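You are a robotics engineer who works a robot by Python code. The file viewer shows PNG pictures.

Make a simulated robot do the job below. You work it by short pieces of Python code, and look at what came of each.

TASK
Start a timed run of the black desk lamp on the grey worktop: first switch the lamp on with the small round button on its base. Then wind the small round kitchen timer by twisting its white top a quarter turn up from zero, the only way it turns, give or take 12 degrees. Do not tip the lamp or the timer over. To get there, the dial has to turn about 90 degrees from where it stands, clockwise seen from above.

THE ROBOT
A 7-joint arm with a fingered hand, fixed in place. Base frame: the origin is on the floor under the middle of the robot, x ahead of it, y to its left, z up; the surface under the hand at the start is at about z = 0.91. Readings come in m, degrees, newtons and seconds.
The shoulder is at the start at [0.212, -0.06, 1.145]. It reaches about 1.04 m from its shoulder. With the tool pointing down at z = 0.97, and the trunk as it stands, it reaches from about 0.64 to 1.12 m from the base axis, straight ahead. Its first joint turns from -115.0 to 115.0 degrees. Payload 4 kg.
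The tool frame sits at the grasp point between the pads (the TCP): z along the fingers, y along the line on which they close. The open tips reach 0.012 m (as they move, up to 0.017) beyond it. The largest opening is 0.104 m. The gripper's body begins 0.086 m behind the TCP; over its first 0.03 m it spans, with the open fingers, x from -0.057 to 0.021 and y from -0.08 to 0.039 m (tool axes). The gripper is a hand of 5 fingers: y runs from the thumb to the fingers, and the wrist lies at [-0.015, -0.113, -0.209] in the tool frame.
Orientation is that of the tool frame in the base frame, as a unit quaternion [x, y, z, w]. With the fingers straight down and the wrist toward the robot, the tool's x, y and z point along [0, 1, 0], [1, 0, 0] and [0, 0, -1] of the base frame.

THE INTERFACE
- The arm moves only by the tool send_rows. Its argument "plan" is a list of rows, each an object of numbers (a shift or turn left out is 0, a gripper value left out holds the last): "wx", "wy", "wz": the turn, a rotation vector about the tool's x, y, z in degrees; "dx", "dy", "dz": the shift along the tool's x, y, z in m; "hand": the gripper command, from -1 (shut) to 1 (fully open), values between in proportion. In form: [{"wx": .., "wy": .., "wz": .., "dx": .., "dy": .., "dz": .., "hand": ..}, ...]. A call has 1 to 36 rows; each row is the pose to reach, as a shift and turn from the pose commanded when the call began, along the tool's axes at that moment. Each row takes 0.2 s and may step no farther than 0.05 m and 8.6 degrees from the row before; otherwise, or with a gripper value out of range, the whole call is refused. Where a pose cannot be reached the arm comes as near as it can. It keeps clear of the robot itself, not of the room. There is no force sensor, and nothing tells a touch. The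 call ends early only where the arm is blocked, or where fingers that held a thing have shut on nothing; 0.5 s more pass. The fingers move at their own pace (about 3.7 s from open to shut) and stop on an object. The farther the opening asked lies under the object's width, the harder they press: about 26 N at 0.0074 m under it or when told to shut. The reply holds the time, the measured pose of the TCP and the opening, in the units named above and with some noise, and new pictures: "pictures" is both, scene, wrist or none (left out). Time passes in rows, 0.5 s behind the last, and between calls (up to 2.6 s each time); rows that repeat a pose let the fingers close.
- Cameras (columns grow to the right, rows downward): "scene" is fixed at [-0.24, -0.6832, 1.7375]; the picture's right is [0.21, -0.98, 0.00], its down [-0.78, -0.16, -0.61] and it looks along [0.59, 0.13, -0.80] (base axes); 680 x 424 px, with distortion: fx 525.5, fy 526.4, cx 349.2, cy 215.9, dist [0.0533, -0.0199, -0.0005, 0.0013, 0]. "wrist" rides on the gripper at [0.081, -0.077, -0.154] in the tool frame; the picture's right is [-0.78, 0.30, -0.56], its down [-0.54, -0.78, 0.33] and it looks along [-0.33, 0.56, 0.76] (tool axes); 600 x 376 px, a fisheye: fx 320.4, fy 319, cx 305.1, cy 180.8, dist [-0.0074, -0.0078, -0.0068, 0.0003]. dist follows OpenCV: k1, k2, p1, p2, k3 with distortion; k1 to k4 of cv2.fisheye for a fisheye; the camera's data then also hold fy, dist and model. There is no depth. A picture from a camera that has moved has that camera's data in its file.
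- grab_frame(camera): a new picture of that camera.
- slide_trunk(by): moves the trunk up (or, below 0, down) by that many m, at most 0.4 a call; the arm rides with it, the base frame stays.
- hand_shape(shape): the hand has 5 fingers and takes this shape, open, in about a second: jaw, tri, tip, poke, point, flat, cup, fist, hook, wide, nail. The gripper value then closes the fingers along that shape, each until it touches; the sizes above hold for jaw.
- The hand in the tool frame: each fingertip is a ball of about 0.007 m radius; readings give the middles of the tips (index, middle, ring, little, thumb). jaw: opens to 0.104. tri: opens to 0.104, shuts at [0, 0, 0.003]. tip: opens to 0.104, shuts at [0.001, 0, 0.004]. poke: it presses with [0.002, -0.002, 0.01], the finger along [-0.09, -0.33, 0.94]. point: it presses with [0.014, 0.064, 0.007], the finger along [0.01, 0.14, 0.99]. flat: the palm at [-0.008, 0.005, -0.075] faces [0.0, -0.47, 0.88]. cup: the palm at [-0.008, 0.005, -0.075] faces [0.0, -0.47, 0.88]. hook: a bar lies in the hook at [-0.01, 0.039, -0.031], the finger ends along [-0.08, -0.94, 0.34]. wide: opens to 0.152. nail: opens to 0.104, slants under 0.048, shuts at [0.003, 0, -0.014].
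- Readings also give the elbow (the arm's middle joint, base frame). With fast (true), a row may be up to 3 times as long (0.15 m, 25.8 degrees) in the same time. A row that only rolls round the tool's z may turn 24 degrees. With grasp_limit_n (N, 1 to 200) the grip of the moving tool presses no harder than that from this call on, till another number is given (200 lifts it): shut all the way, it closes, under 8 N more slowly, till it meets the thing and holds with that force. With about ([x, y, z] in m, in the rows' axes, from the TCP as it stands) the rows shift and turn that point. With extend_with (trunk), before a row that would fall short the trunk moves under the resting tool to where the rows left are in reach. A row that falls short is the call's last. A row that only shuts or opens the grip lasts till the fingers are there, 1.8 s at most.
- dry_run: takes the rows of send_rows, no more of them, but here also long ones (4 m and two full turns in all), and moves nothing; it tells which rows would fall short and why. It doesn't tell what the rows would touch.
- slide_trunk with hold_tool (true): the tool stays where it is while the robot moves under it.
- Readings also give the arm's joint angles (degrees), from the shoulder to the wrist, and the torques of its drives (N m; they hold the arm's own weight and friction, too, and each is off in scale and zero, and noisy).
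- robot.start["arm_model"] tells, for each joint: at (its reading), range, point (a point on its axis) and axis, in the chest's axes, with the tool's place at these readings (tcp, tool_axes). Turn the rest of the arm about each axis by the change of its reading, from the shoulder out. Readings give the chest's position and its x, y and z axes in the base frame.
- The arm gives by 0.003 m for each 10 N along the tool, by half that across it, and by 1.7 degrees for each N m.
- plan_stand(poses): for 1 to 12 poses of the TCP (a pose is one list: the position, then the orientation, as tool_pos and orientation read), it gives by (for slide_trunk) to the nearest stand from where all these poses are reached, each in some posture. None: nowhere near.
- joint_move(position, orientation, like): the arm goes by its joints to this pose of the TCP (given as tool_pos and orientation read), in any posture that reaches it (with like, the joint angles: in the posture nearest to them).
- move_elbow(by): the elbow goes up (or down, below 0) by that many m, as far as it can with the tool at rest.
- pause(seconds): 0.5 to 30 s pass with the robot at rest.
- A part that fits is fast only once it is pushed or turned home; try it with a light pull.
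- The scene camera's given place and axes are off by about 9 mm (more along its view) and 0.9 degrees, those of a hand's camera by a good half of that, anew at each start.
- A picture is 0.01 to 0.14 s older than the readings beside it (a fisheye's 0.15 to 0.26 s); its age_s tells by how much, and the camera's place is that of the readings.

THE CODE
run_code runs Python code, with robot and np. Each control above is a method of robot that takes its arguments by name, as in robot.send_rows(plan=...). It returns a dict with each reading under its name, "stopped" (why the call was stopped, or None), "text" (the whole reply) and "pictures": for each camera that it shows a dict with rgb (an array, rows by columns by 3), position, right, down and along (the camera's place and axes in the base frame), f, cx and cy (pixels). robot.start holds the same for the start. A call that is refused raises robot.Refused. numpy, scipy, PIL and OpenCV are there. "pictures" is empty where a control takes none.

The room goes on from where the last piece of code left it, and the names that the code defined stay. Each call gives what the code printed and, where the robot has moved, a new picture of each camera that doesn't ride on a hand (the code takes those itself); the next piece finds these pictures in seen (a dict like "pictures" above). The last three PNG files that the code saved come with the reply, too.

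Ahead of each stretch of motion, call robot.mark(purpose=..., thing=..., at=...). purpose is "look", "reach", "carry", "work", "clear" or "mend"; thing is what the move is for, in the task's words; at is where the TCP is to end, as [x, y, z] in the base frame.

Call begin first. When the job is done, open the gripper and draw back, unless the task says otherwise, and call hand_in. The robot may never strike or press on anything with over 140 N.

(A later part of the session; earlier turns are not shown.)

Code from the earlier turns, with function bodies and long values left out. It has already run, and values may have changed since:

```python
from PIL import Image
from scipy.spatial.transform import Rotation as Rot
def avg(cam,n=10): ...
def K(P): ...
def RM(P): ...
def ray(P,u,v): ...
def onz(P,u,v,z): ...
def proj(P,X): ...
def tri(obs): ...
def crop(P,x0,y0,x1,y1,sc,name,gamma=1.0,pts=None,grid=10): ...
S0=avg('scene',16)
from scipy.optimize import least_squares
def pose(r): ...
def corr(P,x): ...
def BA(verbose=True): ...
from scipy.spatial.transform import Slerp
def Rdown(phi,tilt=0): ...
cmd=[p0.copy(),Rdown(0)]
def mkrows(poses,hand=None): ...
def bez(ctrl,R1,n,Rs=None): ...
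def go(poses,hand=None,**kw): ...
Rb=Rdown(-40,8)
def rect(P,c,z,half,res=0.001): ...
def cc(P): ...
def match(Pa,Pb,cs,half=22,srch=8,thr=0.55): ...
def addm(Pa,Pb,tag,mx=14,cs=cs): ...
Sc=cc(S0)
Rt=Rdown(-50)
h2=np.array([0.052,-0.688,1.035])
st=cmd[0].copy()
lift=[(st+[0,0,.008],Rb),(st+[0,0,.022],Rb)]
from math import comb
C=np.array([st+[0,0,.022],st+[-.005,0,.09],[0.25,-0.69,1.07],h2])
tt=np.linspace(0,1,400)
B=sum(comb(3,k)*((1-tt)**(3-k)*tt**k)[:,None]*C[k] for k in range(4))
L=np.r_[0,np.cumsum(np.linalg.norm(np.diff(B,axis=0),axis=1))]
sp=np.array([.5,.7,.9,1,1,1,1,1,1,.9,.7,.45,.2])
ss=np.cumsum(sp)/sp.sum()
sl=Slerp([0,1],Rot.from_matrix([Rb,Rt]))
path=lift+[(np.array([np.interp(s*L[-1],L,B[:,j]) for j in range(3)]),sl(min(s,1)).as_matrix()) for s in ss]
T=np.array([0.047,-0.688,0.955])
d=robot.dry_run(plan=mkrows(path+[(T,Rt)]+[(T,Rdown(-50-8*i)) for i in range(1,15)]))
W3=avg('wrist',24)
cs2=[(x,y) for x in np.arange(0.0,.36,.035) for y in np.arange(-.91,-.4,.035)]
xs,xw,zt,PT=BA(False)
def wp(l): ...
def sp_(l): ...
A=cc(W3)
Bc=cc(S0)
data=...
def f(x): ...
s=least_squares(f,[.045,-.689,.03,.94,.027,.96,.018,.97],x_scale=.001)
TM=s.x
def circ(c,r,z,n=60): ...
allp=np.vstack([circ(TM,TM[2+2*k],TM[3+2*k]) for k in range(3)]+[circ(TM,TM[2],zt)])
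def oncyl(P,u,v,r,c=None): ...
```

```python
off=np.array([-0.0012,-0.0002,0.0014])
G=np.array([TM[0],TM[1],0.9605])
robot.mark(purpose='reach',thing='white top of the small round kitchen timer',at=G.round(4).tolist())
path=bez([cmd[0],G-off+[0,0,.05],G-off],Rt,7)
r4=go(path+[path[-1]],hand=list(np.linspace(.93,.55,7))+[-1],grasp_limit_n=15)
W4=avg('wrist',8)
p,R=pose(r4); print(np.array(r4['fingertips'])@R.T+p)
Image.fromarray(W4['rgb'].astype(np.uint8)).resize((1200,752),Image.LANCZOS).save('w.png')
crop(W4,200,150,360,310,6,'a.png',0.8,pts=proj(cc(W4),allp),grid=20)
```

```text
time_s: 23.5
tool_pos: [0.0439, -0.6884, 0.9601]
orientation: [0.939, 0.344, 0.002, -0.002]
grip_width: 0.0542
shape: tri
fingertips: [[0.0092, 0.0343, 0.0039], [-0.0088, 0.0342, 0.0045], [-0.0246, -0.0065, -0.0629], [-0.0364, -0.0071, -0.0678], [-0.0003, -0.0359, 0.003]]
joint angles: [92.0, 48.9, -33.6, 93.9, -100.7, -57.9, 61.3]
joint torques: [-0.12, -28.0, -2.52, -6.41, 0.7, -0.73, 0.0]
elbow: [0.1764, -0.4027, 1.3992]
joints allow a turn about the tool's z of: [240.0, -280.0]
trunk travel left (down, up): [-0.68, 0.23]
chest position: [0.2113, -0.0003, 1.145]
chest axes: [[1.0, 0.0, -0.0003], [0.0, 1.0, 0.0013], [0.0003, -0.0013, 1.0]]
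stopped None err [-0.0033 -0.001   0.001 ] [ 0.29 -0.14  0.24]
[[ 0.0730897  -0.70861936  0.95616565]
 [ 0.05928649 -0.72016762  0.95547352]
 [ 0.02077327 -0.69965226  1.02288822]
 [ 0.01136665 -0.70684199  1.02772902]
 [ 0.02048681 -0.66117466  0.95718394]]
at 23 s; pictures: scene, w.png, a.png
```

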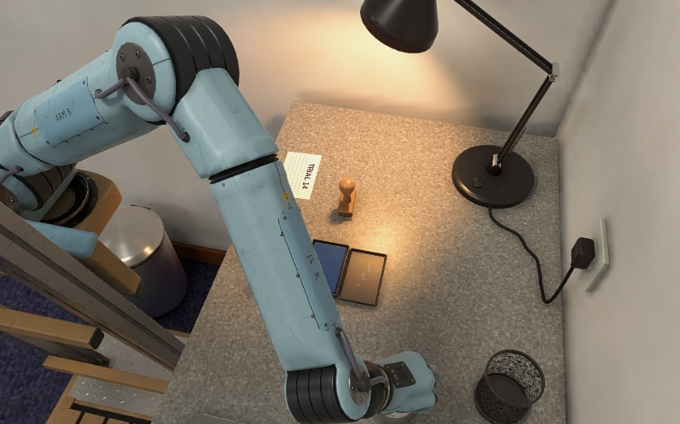

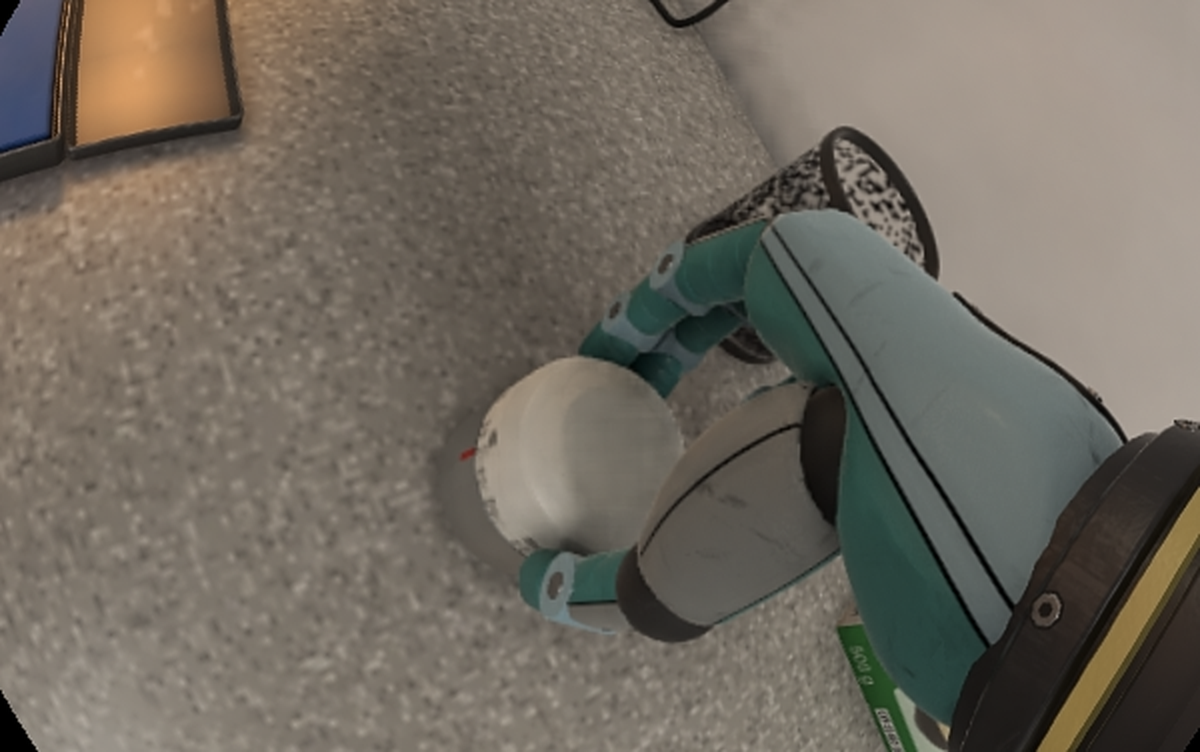

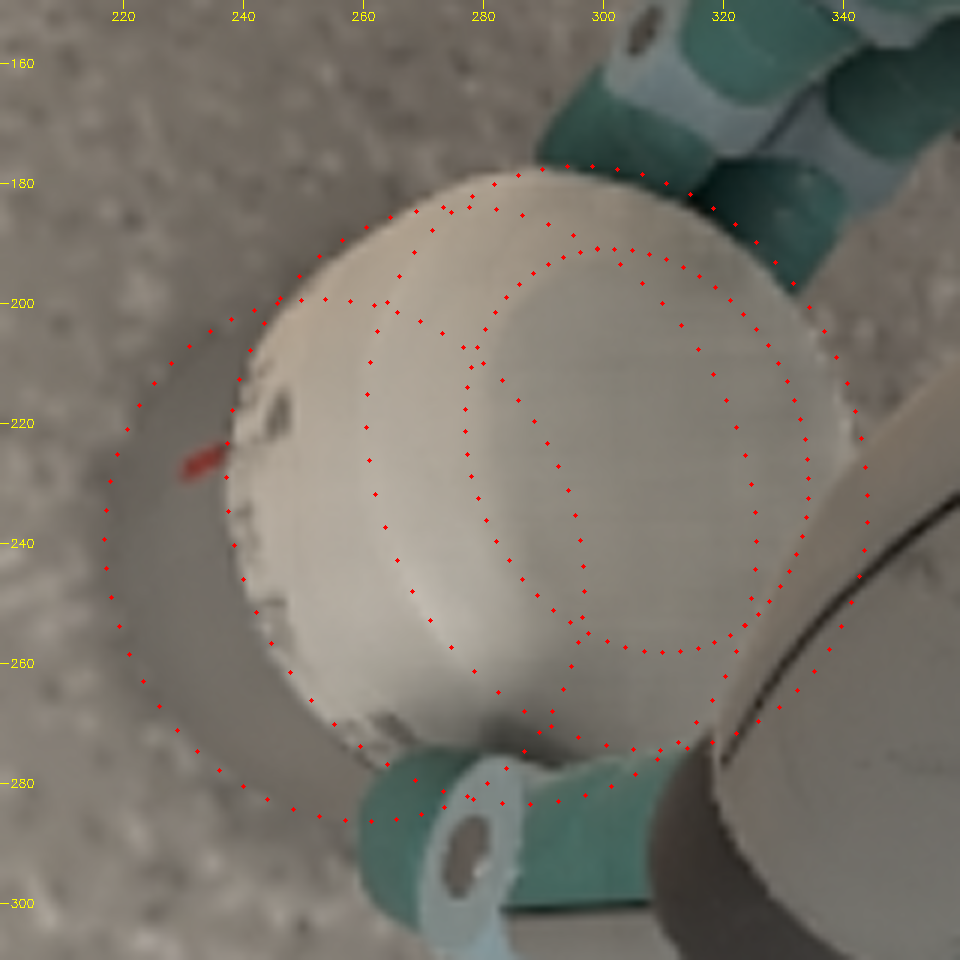

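```python
print(robot.dry_run(plan=[{'dx':0.0}])['text'])
print('before: red',oncyl(cc(W4),233,226.5,TM[2]),'zero',oncyl(cc(W4),246,219,TM[2]-.001))
robot.mark(purpose='work',thing='white top of the small round kitchen timer',at=[0.044,-0.688,0.959])
g0=cmd[0].copy()
poses=[(g0-[0,0,dz],Rdown(-50-a)) for a,dz in [(1,.001),(5,.0015),(11,.0015),(18,.0015),(24,.0015)]]
r5=go(poses)
W5=avg('wrist',6)
Image.fromarray(W5['rgb'].astype(np.uint8)).resize((1200,752),Image.LANCZOS).save('w.png')
def az(a,r,z): return [TM[0]+r*np.cos(np.radians(a)),TM[1]+r*np.sin(np.radians(a)),z]
crop(W5,200,150,360,310,6,'a.png',0.8,pts=proj(cc(W5),[az(59,.0316,.9393),az(59-24,.0306,.954)]),grid=20)
```

```text
every row is in reach
fingertips at the last pose, as now bent (base frame): [[0.075, -0.708, 0.956], [0.061, -0.719, 0.956], [0.022, -0.698, 1.023], [0.013, -0.705, 1.028], [0.023, -0.66, 0.957]]
before: red (array([ 0.0614, -0.66  ,  0.9385]), 60.8) zero (array([ 0.0618, -0.6614,  0.9548]), 58.9)
time_s: 25.1
tool_pos: [0.0452, -0.6878, 0.959]
orientation: [0.99, 0.14, 0.003, -0.002]
grip_width: 0.0541
shape: tri
fingertips: [[0.0092, 0.0343, 0.0039], [-0.0088, 0.0342, 0.0045], [-0.0246, -0.0032, -0.0658], [-0.0375, -0.0063, -0.0708], [-0.0002, -0.0372, 0.0033]]
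joint angles: [87.4, 45.3, -34.6, 102.6, -88.9, -42.3, 71.3]
joint torques: [-0.34, -24.64, -1.47, -5.48, 0.51, -0.48, 0.03]
elbow: [0.2022, -0.3859, 1.4202]
joints allow a turn about the tool's z of: [220.0, -310.0]
trunk travel left (down, up): [-0.68, 0.23]
chest position: [0.2113, -0.0, 1.145]
chest axes: [[1.0, 0.0, -0.0003], [0.0, 1.0, 0.0011], [0.0003, -0.0011, 1.0]]
stopped None err [-0.002  -0.0004  0.0014] [ 0.27 -0.31  0.1 ]
at 25 s; pictures: scene, w.png, a.png
```

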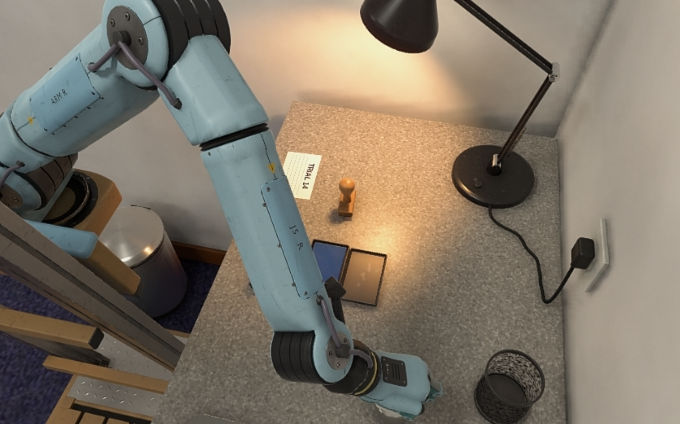

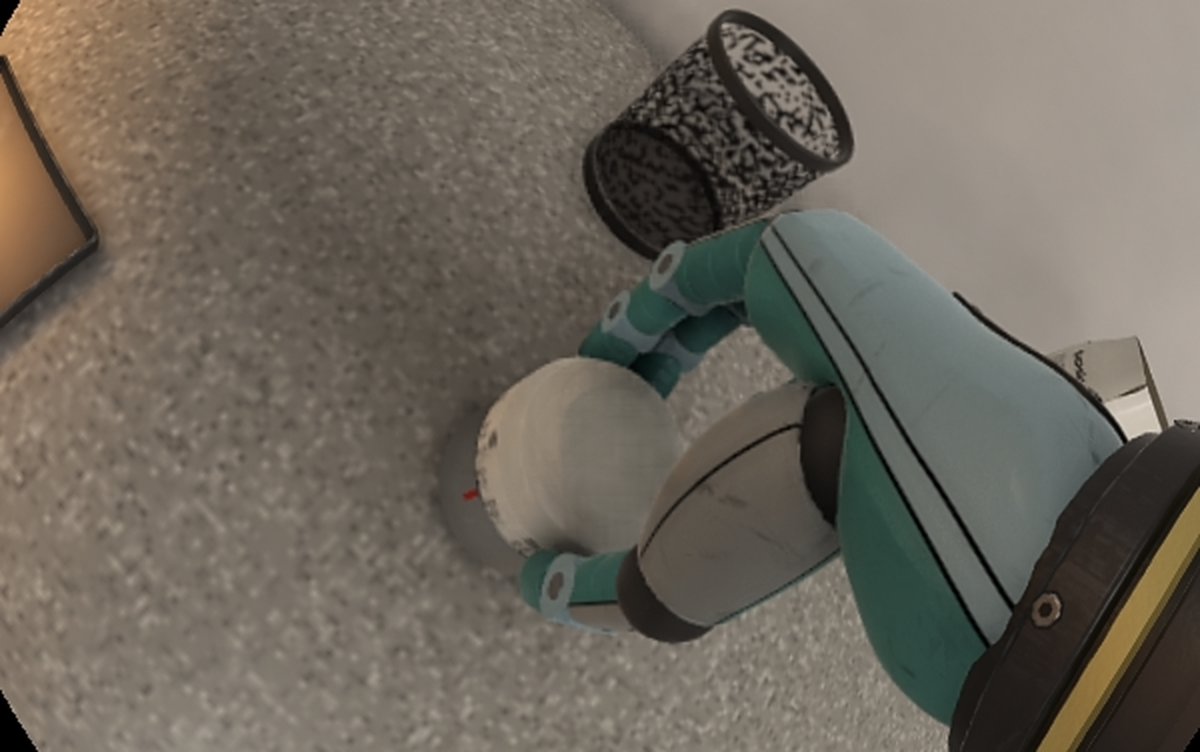

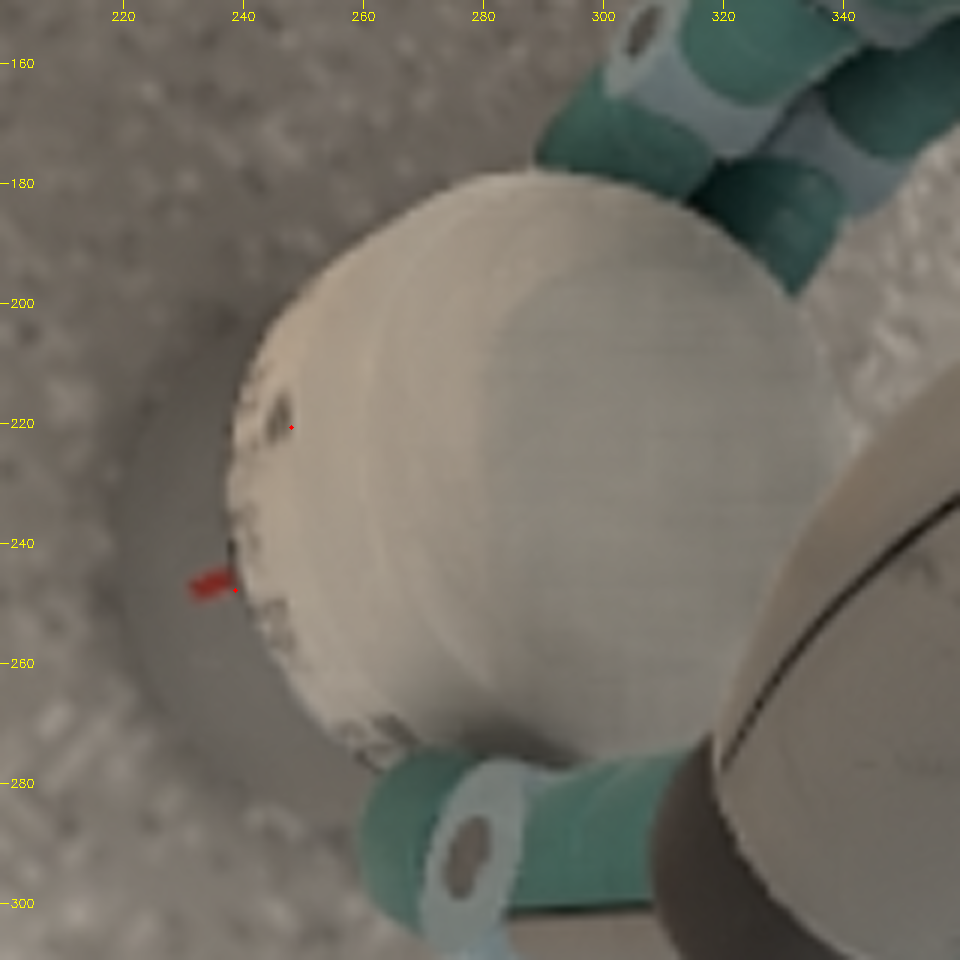

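```python
a_red=oncyl(cc(W4),234.5,247,TM[2]); a_0=oncyl(cc(W4),246,219.3,TM[2]-.001); print(a_red,a_0,'dial',a_red[1]-a_0[1]-1.9)
poses=[(g0-[0,0,.0018],Rdown(-50-a)) for a in [28,35,43,51,59,67,75,82,88,91]]
r6=go(poses)
W6=avg('wrist',6)
Image.fromarray(W6['rgb'].astype(np.uint8)).resize((1200,752),Image.LANCZOS).save('w.png')
crop(W6,200,150,360,310,6,'a.png',0.8,pts=proj(cc(W6),[az(59,.0316,.9393),az(59-91,.0306,.954)]),grid=20)
```

```text
(array([ 0.0499, -0.6562,  0.9372]), 82.8) (array([ 0.0616, -0.6613,  0.9549]), 59.3) dial 21.6
time_s: 27.9
tool_pos: [0.0446, -0.6863, 0.9594]
orientation: [0.903, -0.43, -0.001, 0.0]
grip_width: 0.0539
shape: tri
fingertips: [[0.009, 0.0328, 0.0037], [-0.0091, 0.0325, 0.0041], [-0.0246, -0.0032, -0.0658], [-0.0375, -0.0063, -0.0708], [0.0008, -0.0371, 0.0028]]
joint angles: [58.4, 57.4, -60.6, 105.2, -110.4, -20.6, 167.6]
joint torques: [0.15, -22.8, -5.5, -4.28, 0.31, 0.52, 0.02]
elbow: [0.3762, -0.3911, 1.3573]
joints allow a turn about the tool's z of: [0.0, 0.0]
trunk travel left (down, up): [-0.68, 0.23]
chest position: [0.2116, 0.0001, 1.1446]
chest axes: [[1.0, 0.0001, -0.0005], [-0.0001, 1.0, 0.001], [0.0005, -0.001, 1.0]]
stopped None err [-0.0026  0.0011  0.0021] [0.05 0.1  0.07]
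at 28 s; pictures: scene, w.png, a.png
```

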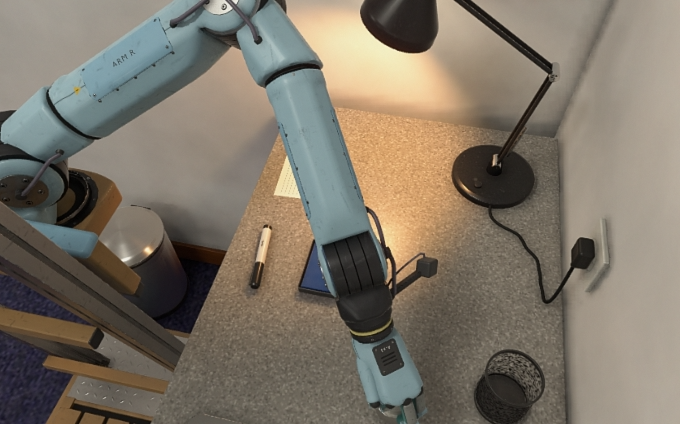

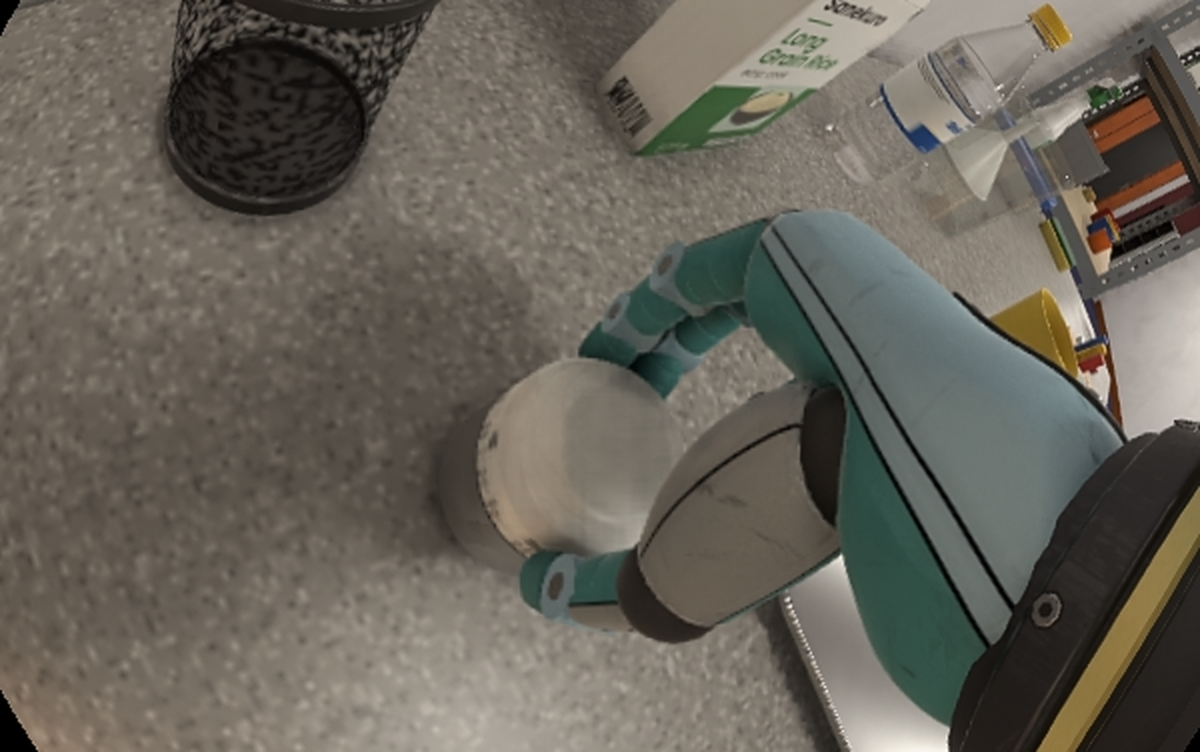

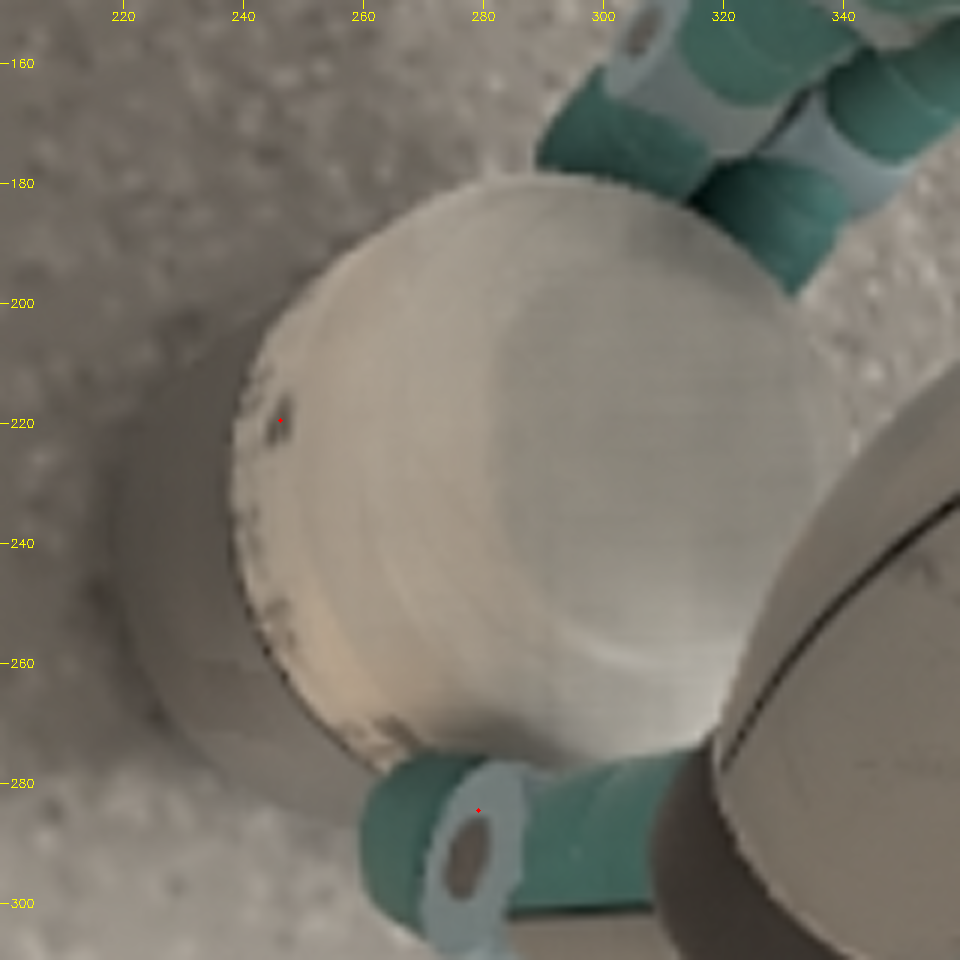

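```python
robot.mark(purpose='clear',thing='white top of the small round kitchen timer',at=[0.10,-0.62,1.07])
r7=go([(cmd[0].copy(),cmd[1].copy())],hand=0.9)
W7=avg('wrist',6)
crop(W7,200,150,360,310,6,'a.png',0.8,pts=proj(cc(W7),[az(59-91,.0306,.954)]),grid=20)
print(proj(cc(W7),[az(a,.0316,.938) for a in [30,40,50,55,60,65]]))
```

```text
time_s: 30.0
tool_pos: [0.0448, -0.6875, 0.9573]
orientation: [0.903, -0.429, -0.001, -0.001]
grip_width: 0.0953
shape: tri
fingertips: [[0.0095, 0.0558, 0.0045], [-0.0094, 0.056, 0.0038], [-0.0245, -0.0063, -0.056], [-0.0357, -0.0082, -0.0624], [0.0, -0.0574, 0.0013]]
joint angles: [58.5, 57.5, -60.4, 105.2, -110.3, -20.4, 167.4]
joint torques: [-0.03, -25.04, -7.37, -4.76, 0.21, 0.63, -0.03]
elbow: [0.3732, -0.3915, 1.3558]
joints allow a turn about the tool's z of: [0.0, 0.0]
trunk travel left (down, up): [-0.68, 0.23]
chest position: [0.2116, -0.0003, 1.1445]
chest axes: [[1.0, 0.0, -0.0005], [0.0, 1.0, 0.0013], [0.0005, -0.0013, 1.0]]
stopped None err [-0.0024 -0.0001  0.    ] [0.15 0.05 0.18]
[[257.16711133 276.13330718]
 [264.64026913 280.67654263]
 [272.48652836 283.63586173]
 [276.45694388 284.50490408]
 [280.41139665 284.96687368]
 [284.31620293 285.02680607]]
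at 30 s; pictures: scene, a.png
```

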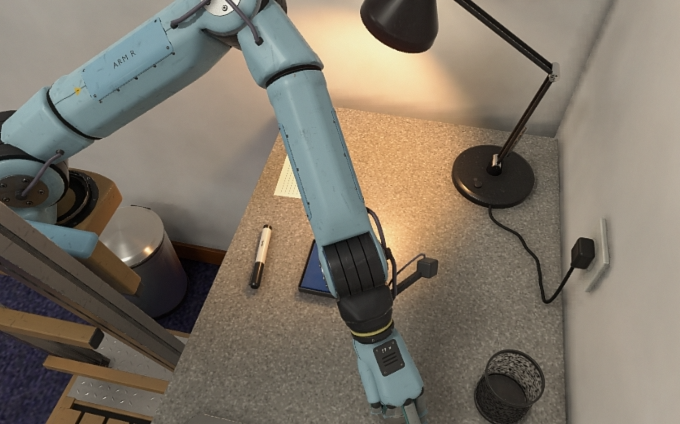

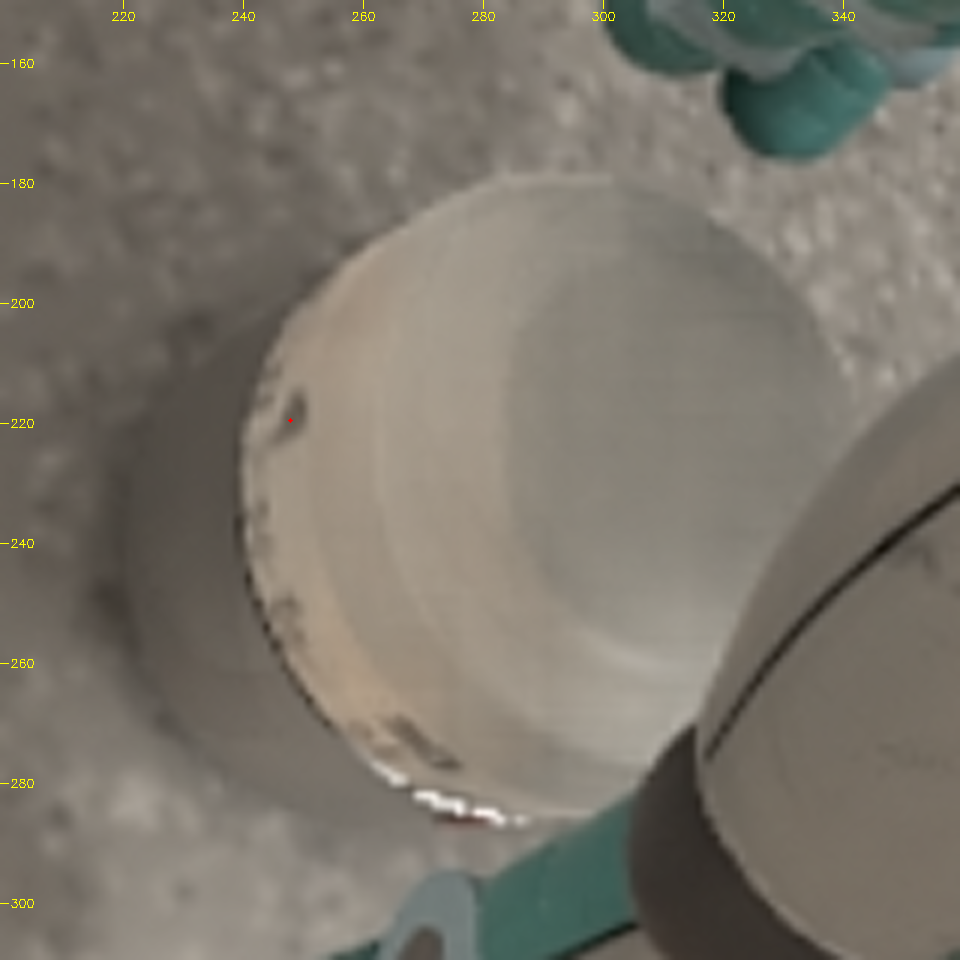

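```python
E=np.array([0.10,-0.62,1.07]); st=cmd[0].copy()
pp=bez([st,st+[0,0,.10],E],cmd[1],10)
ang=[0,0,1,5,12,20,28,35,39,41]
poses=[(p,Rdown(-141+a)) for (p,_),a in zip(pp,ang)]
d=robot.dry_run(plan=mkrows(poses)); print(d['text'])
if d['text'].startswith('every row'):
    r8=go(poses,hand=1)
    W8=avg('wrist',12); S8=avg('scene',8)
    u,v=proj(cc(W8),az(0,0,.945))[0].astype(int)
    crop(W8,u-50,v-50,u+50,v+50,9,'a.png',0.9)
    print(proj(cc(W8),[az(59,.0316,.9393),az(-32,.0306,.954),az(28,.0306,.954),az(88,.0306,.954)]))
    crop(S8,360,360,440,424,11,'b.png',.8,pts=proj(cc(S8),allp[:120]))
```

```text
every row is in reach
fingertips at the last pose, as now bent (base frame): [[0.098, -0.677, 1.067], [0.08, -0.674, 1.067], [0.075, -0.609, 1.127], [0.065, -0.606, 1.133], [0.109, -0.564, 1.069]]
time_s: 32.5
tool_pos: [0.0969, -0.6208, 1.0721]
orientation: [0.996, -0.089, -0.002, 0.001]
grip_width: 0.0951
shape: tri
fingertips: [[0.0089, 0.0574, 0.0034], [-0.0087, 0.0586, 0.0039], [-0.0247, -0.0073, -0.0549], [-0.0357, -0.0082, -0.0624], [-0.0005, -0.0589, 0.0009]]
joint angles: [62.1, 27.1, -51.4, 118.9, -98.0, -22.6, 103.8]
joint torques: [0.42, -18.14, -2.11, -6.97, 0.51, -0.09, -0.06]
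elbow: [0.2847, -0.2657, 1.5114]
joints allow a turn about the tool's z of: [40.0, -330.0]
trunk travel left (down, up): [-0.68, 0.23]
chest position: [0.2115, -0.0, 1.1447]
chest axes: [[1.0, 0.0, -0.0005], [0.0, 1.0, 0.001], [0.0005, -0.001, 1.0]]
stopped None err [-0.0031 -0.0008  0.0021] [-0.09  0.24 -0.21]
[[260.87376517 229.71452462]
 [268.09784963 184.33405213]
 [260.8866632  211.05151359]
 [280.34830542 234.95372884]]
at 35 s; pictures: scene, a.png, b.png
```

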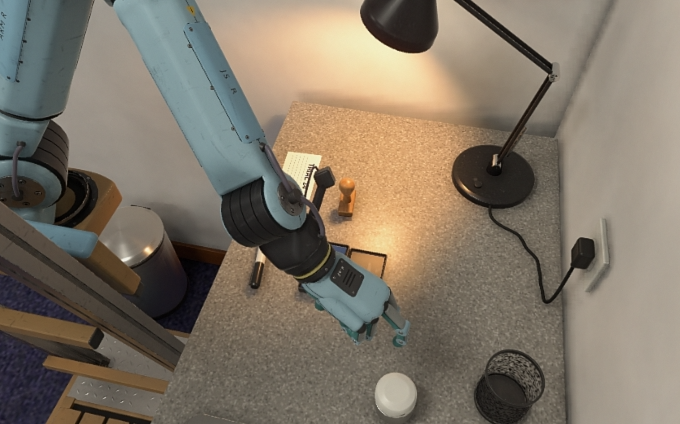

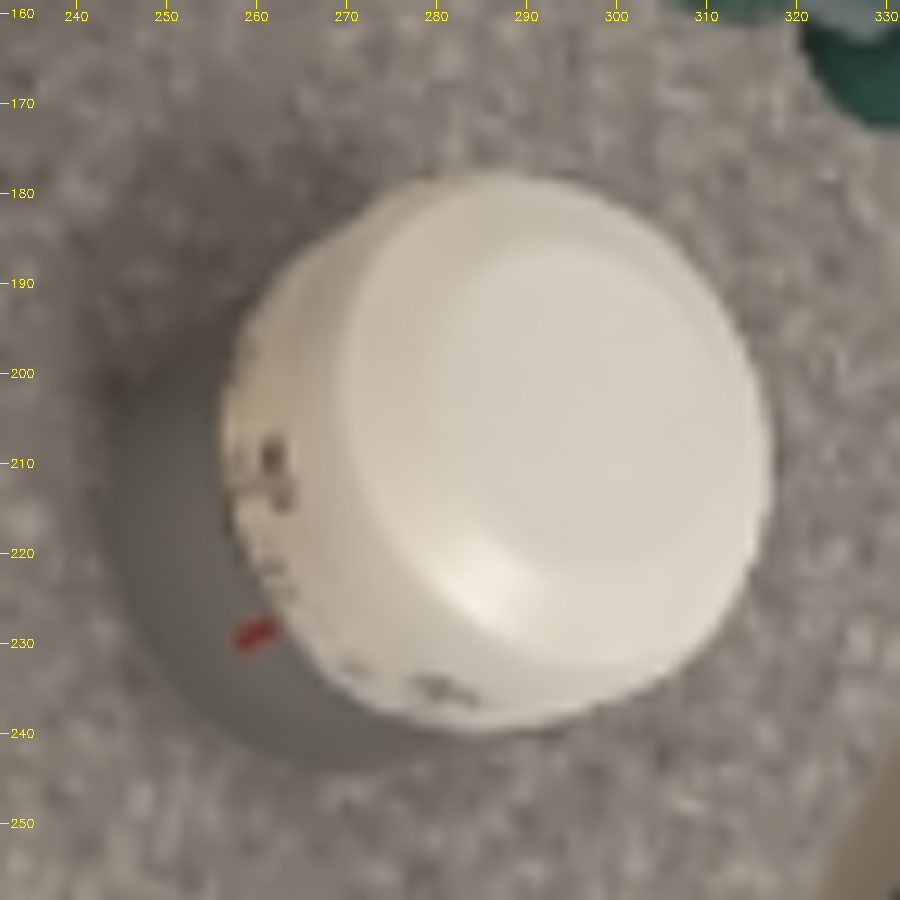

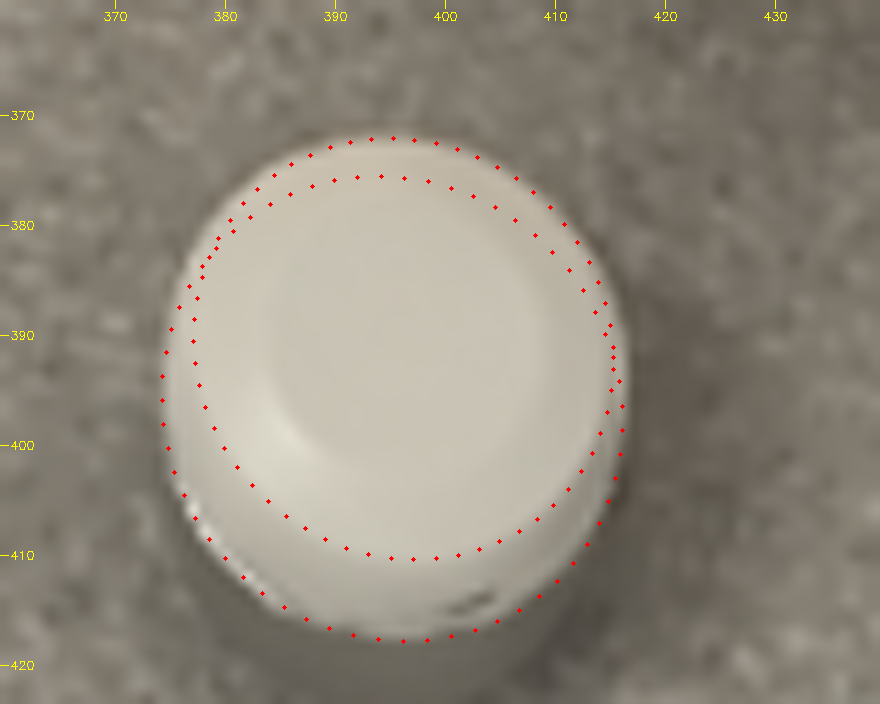

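```python
A=cc(W8); ar=oncyl(A,259.9,229,.0316)[1]; a1=oncyl(A,262.2,211.2,.0306)[1]; a2=oncyl(A,281,235.3,.0306)[1]
print(ar,a1,a2,'dial deg',60+60*(ar-a1)/(a2-a1))
```

```text
57.0 29.4 89.7 dial deg 87.46268656716418
at 35 s; pictures: none, as the robot has not moved
```

Request:
hand_in()

```text
Handed in.
```

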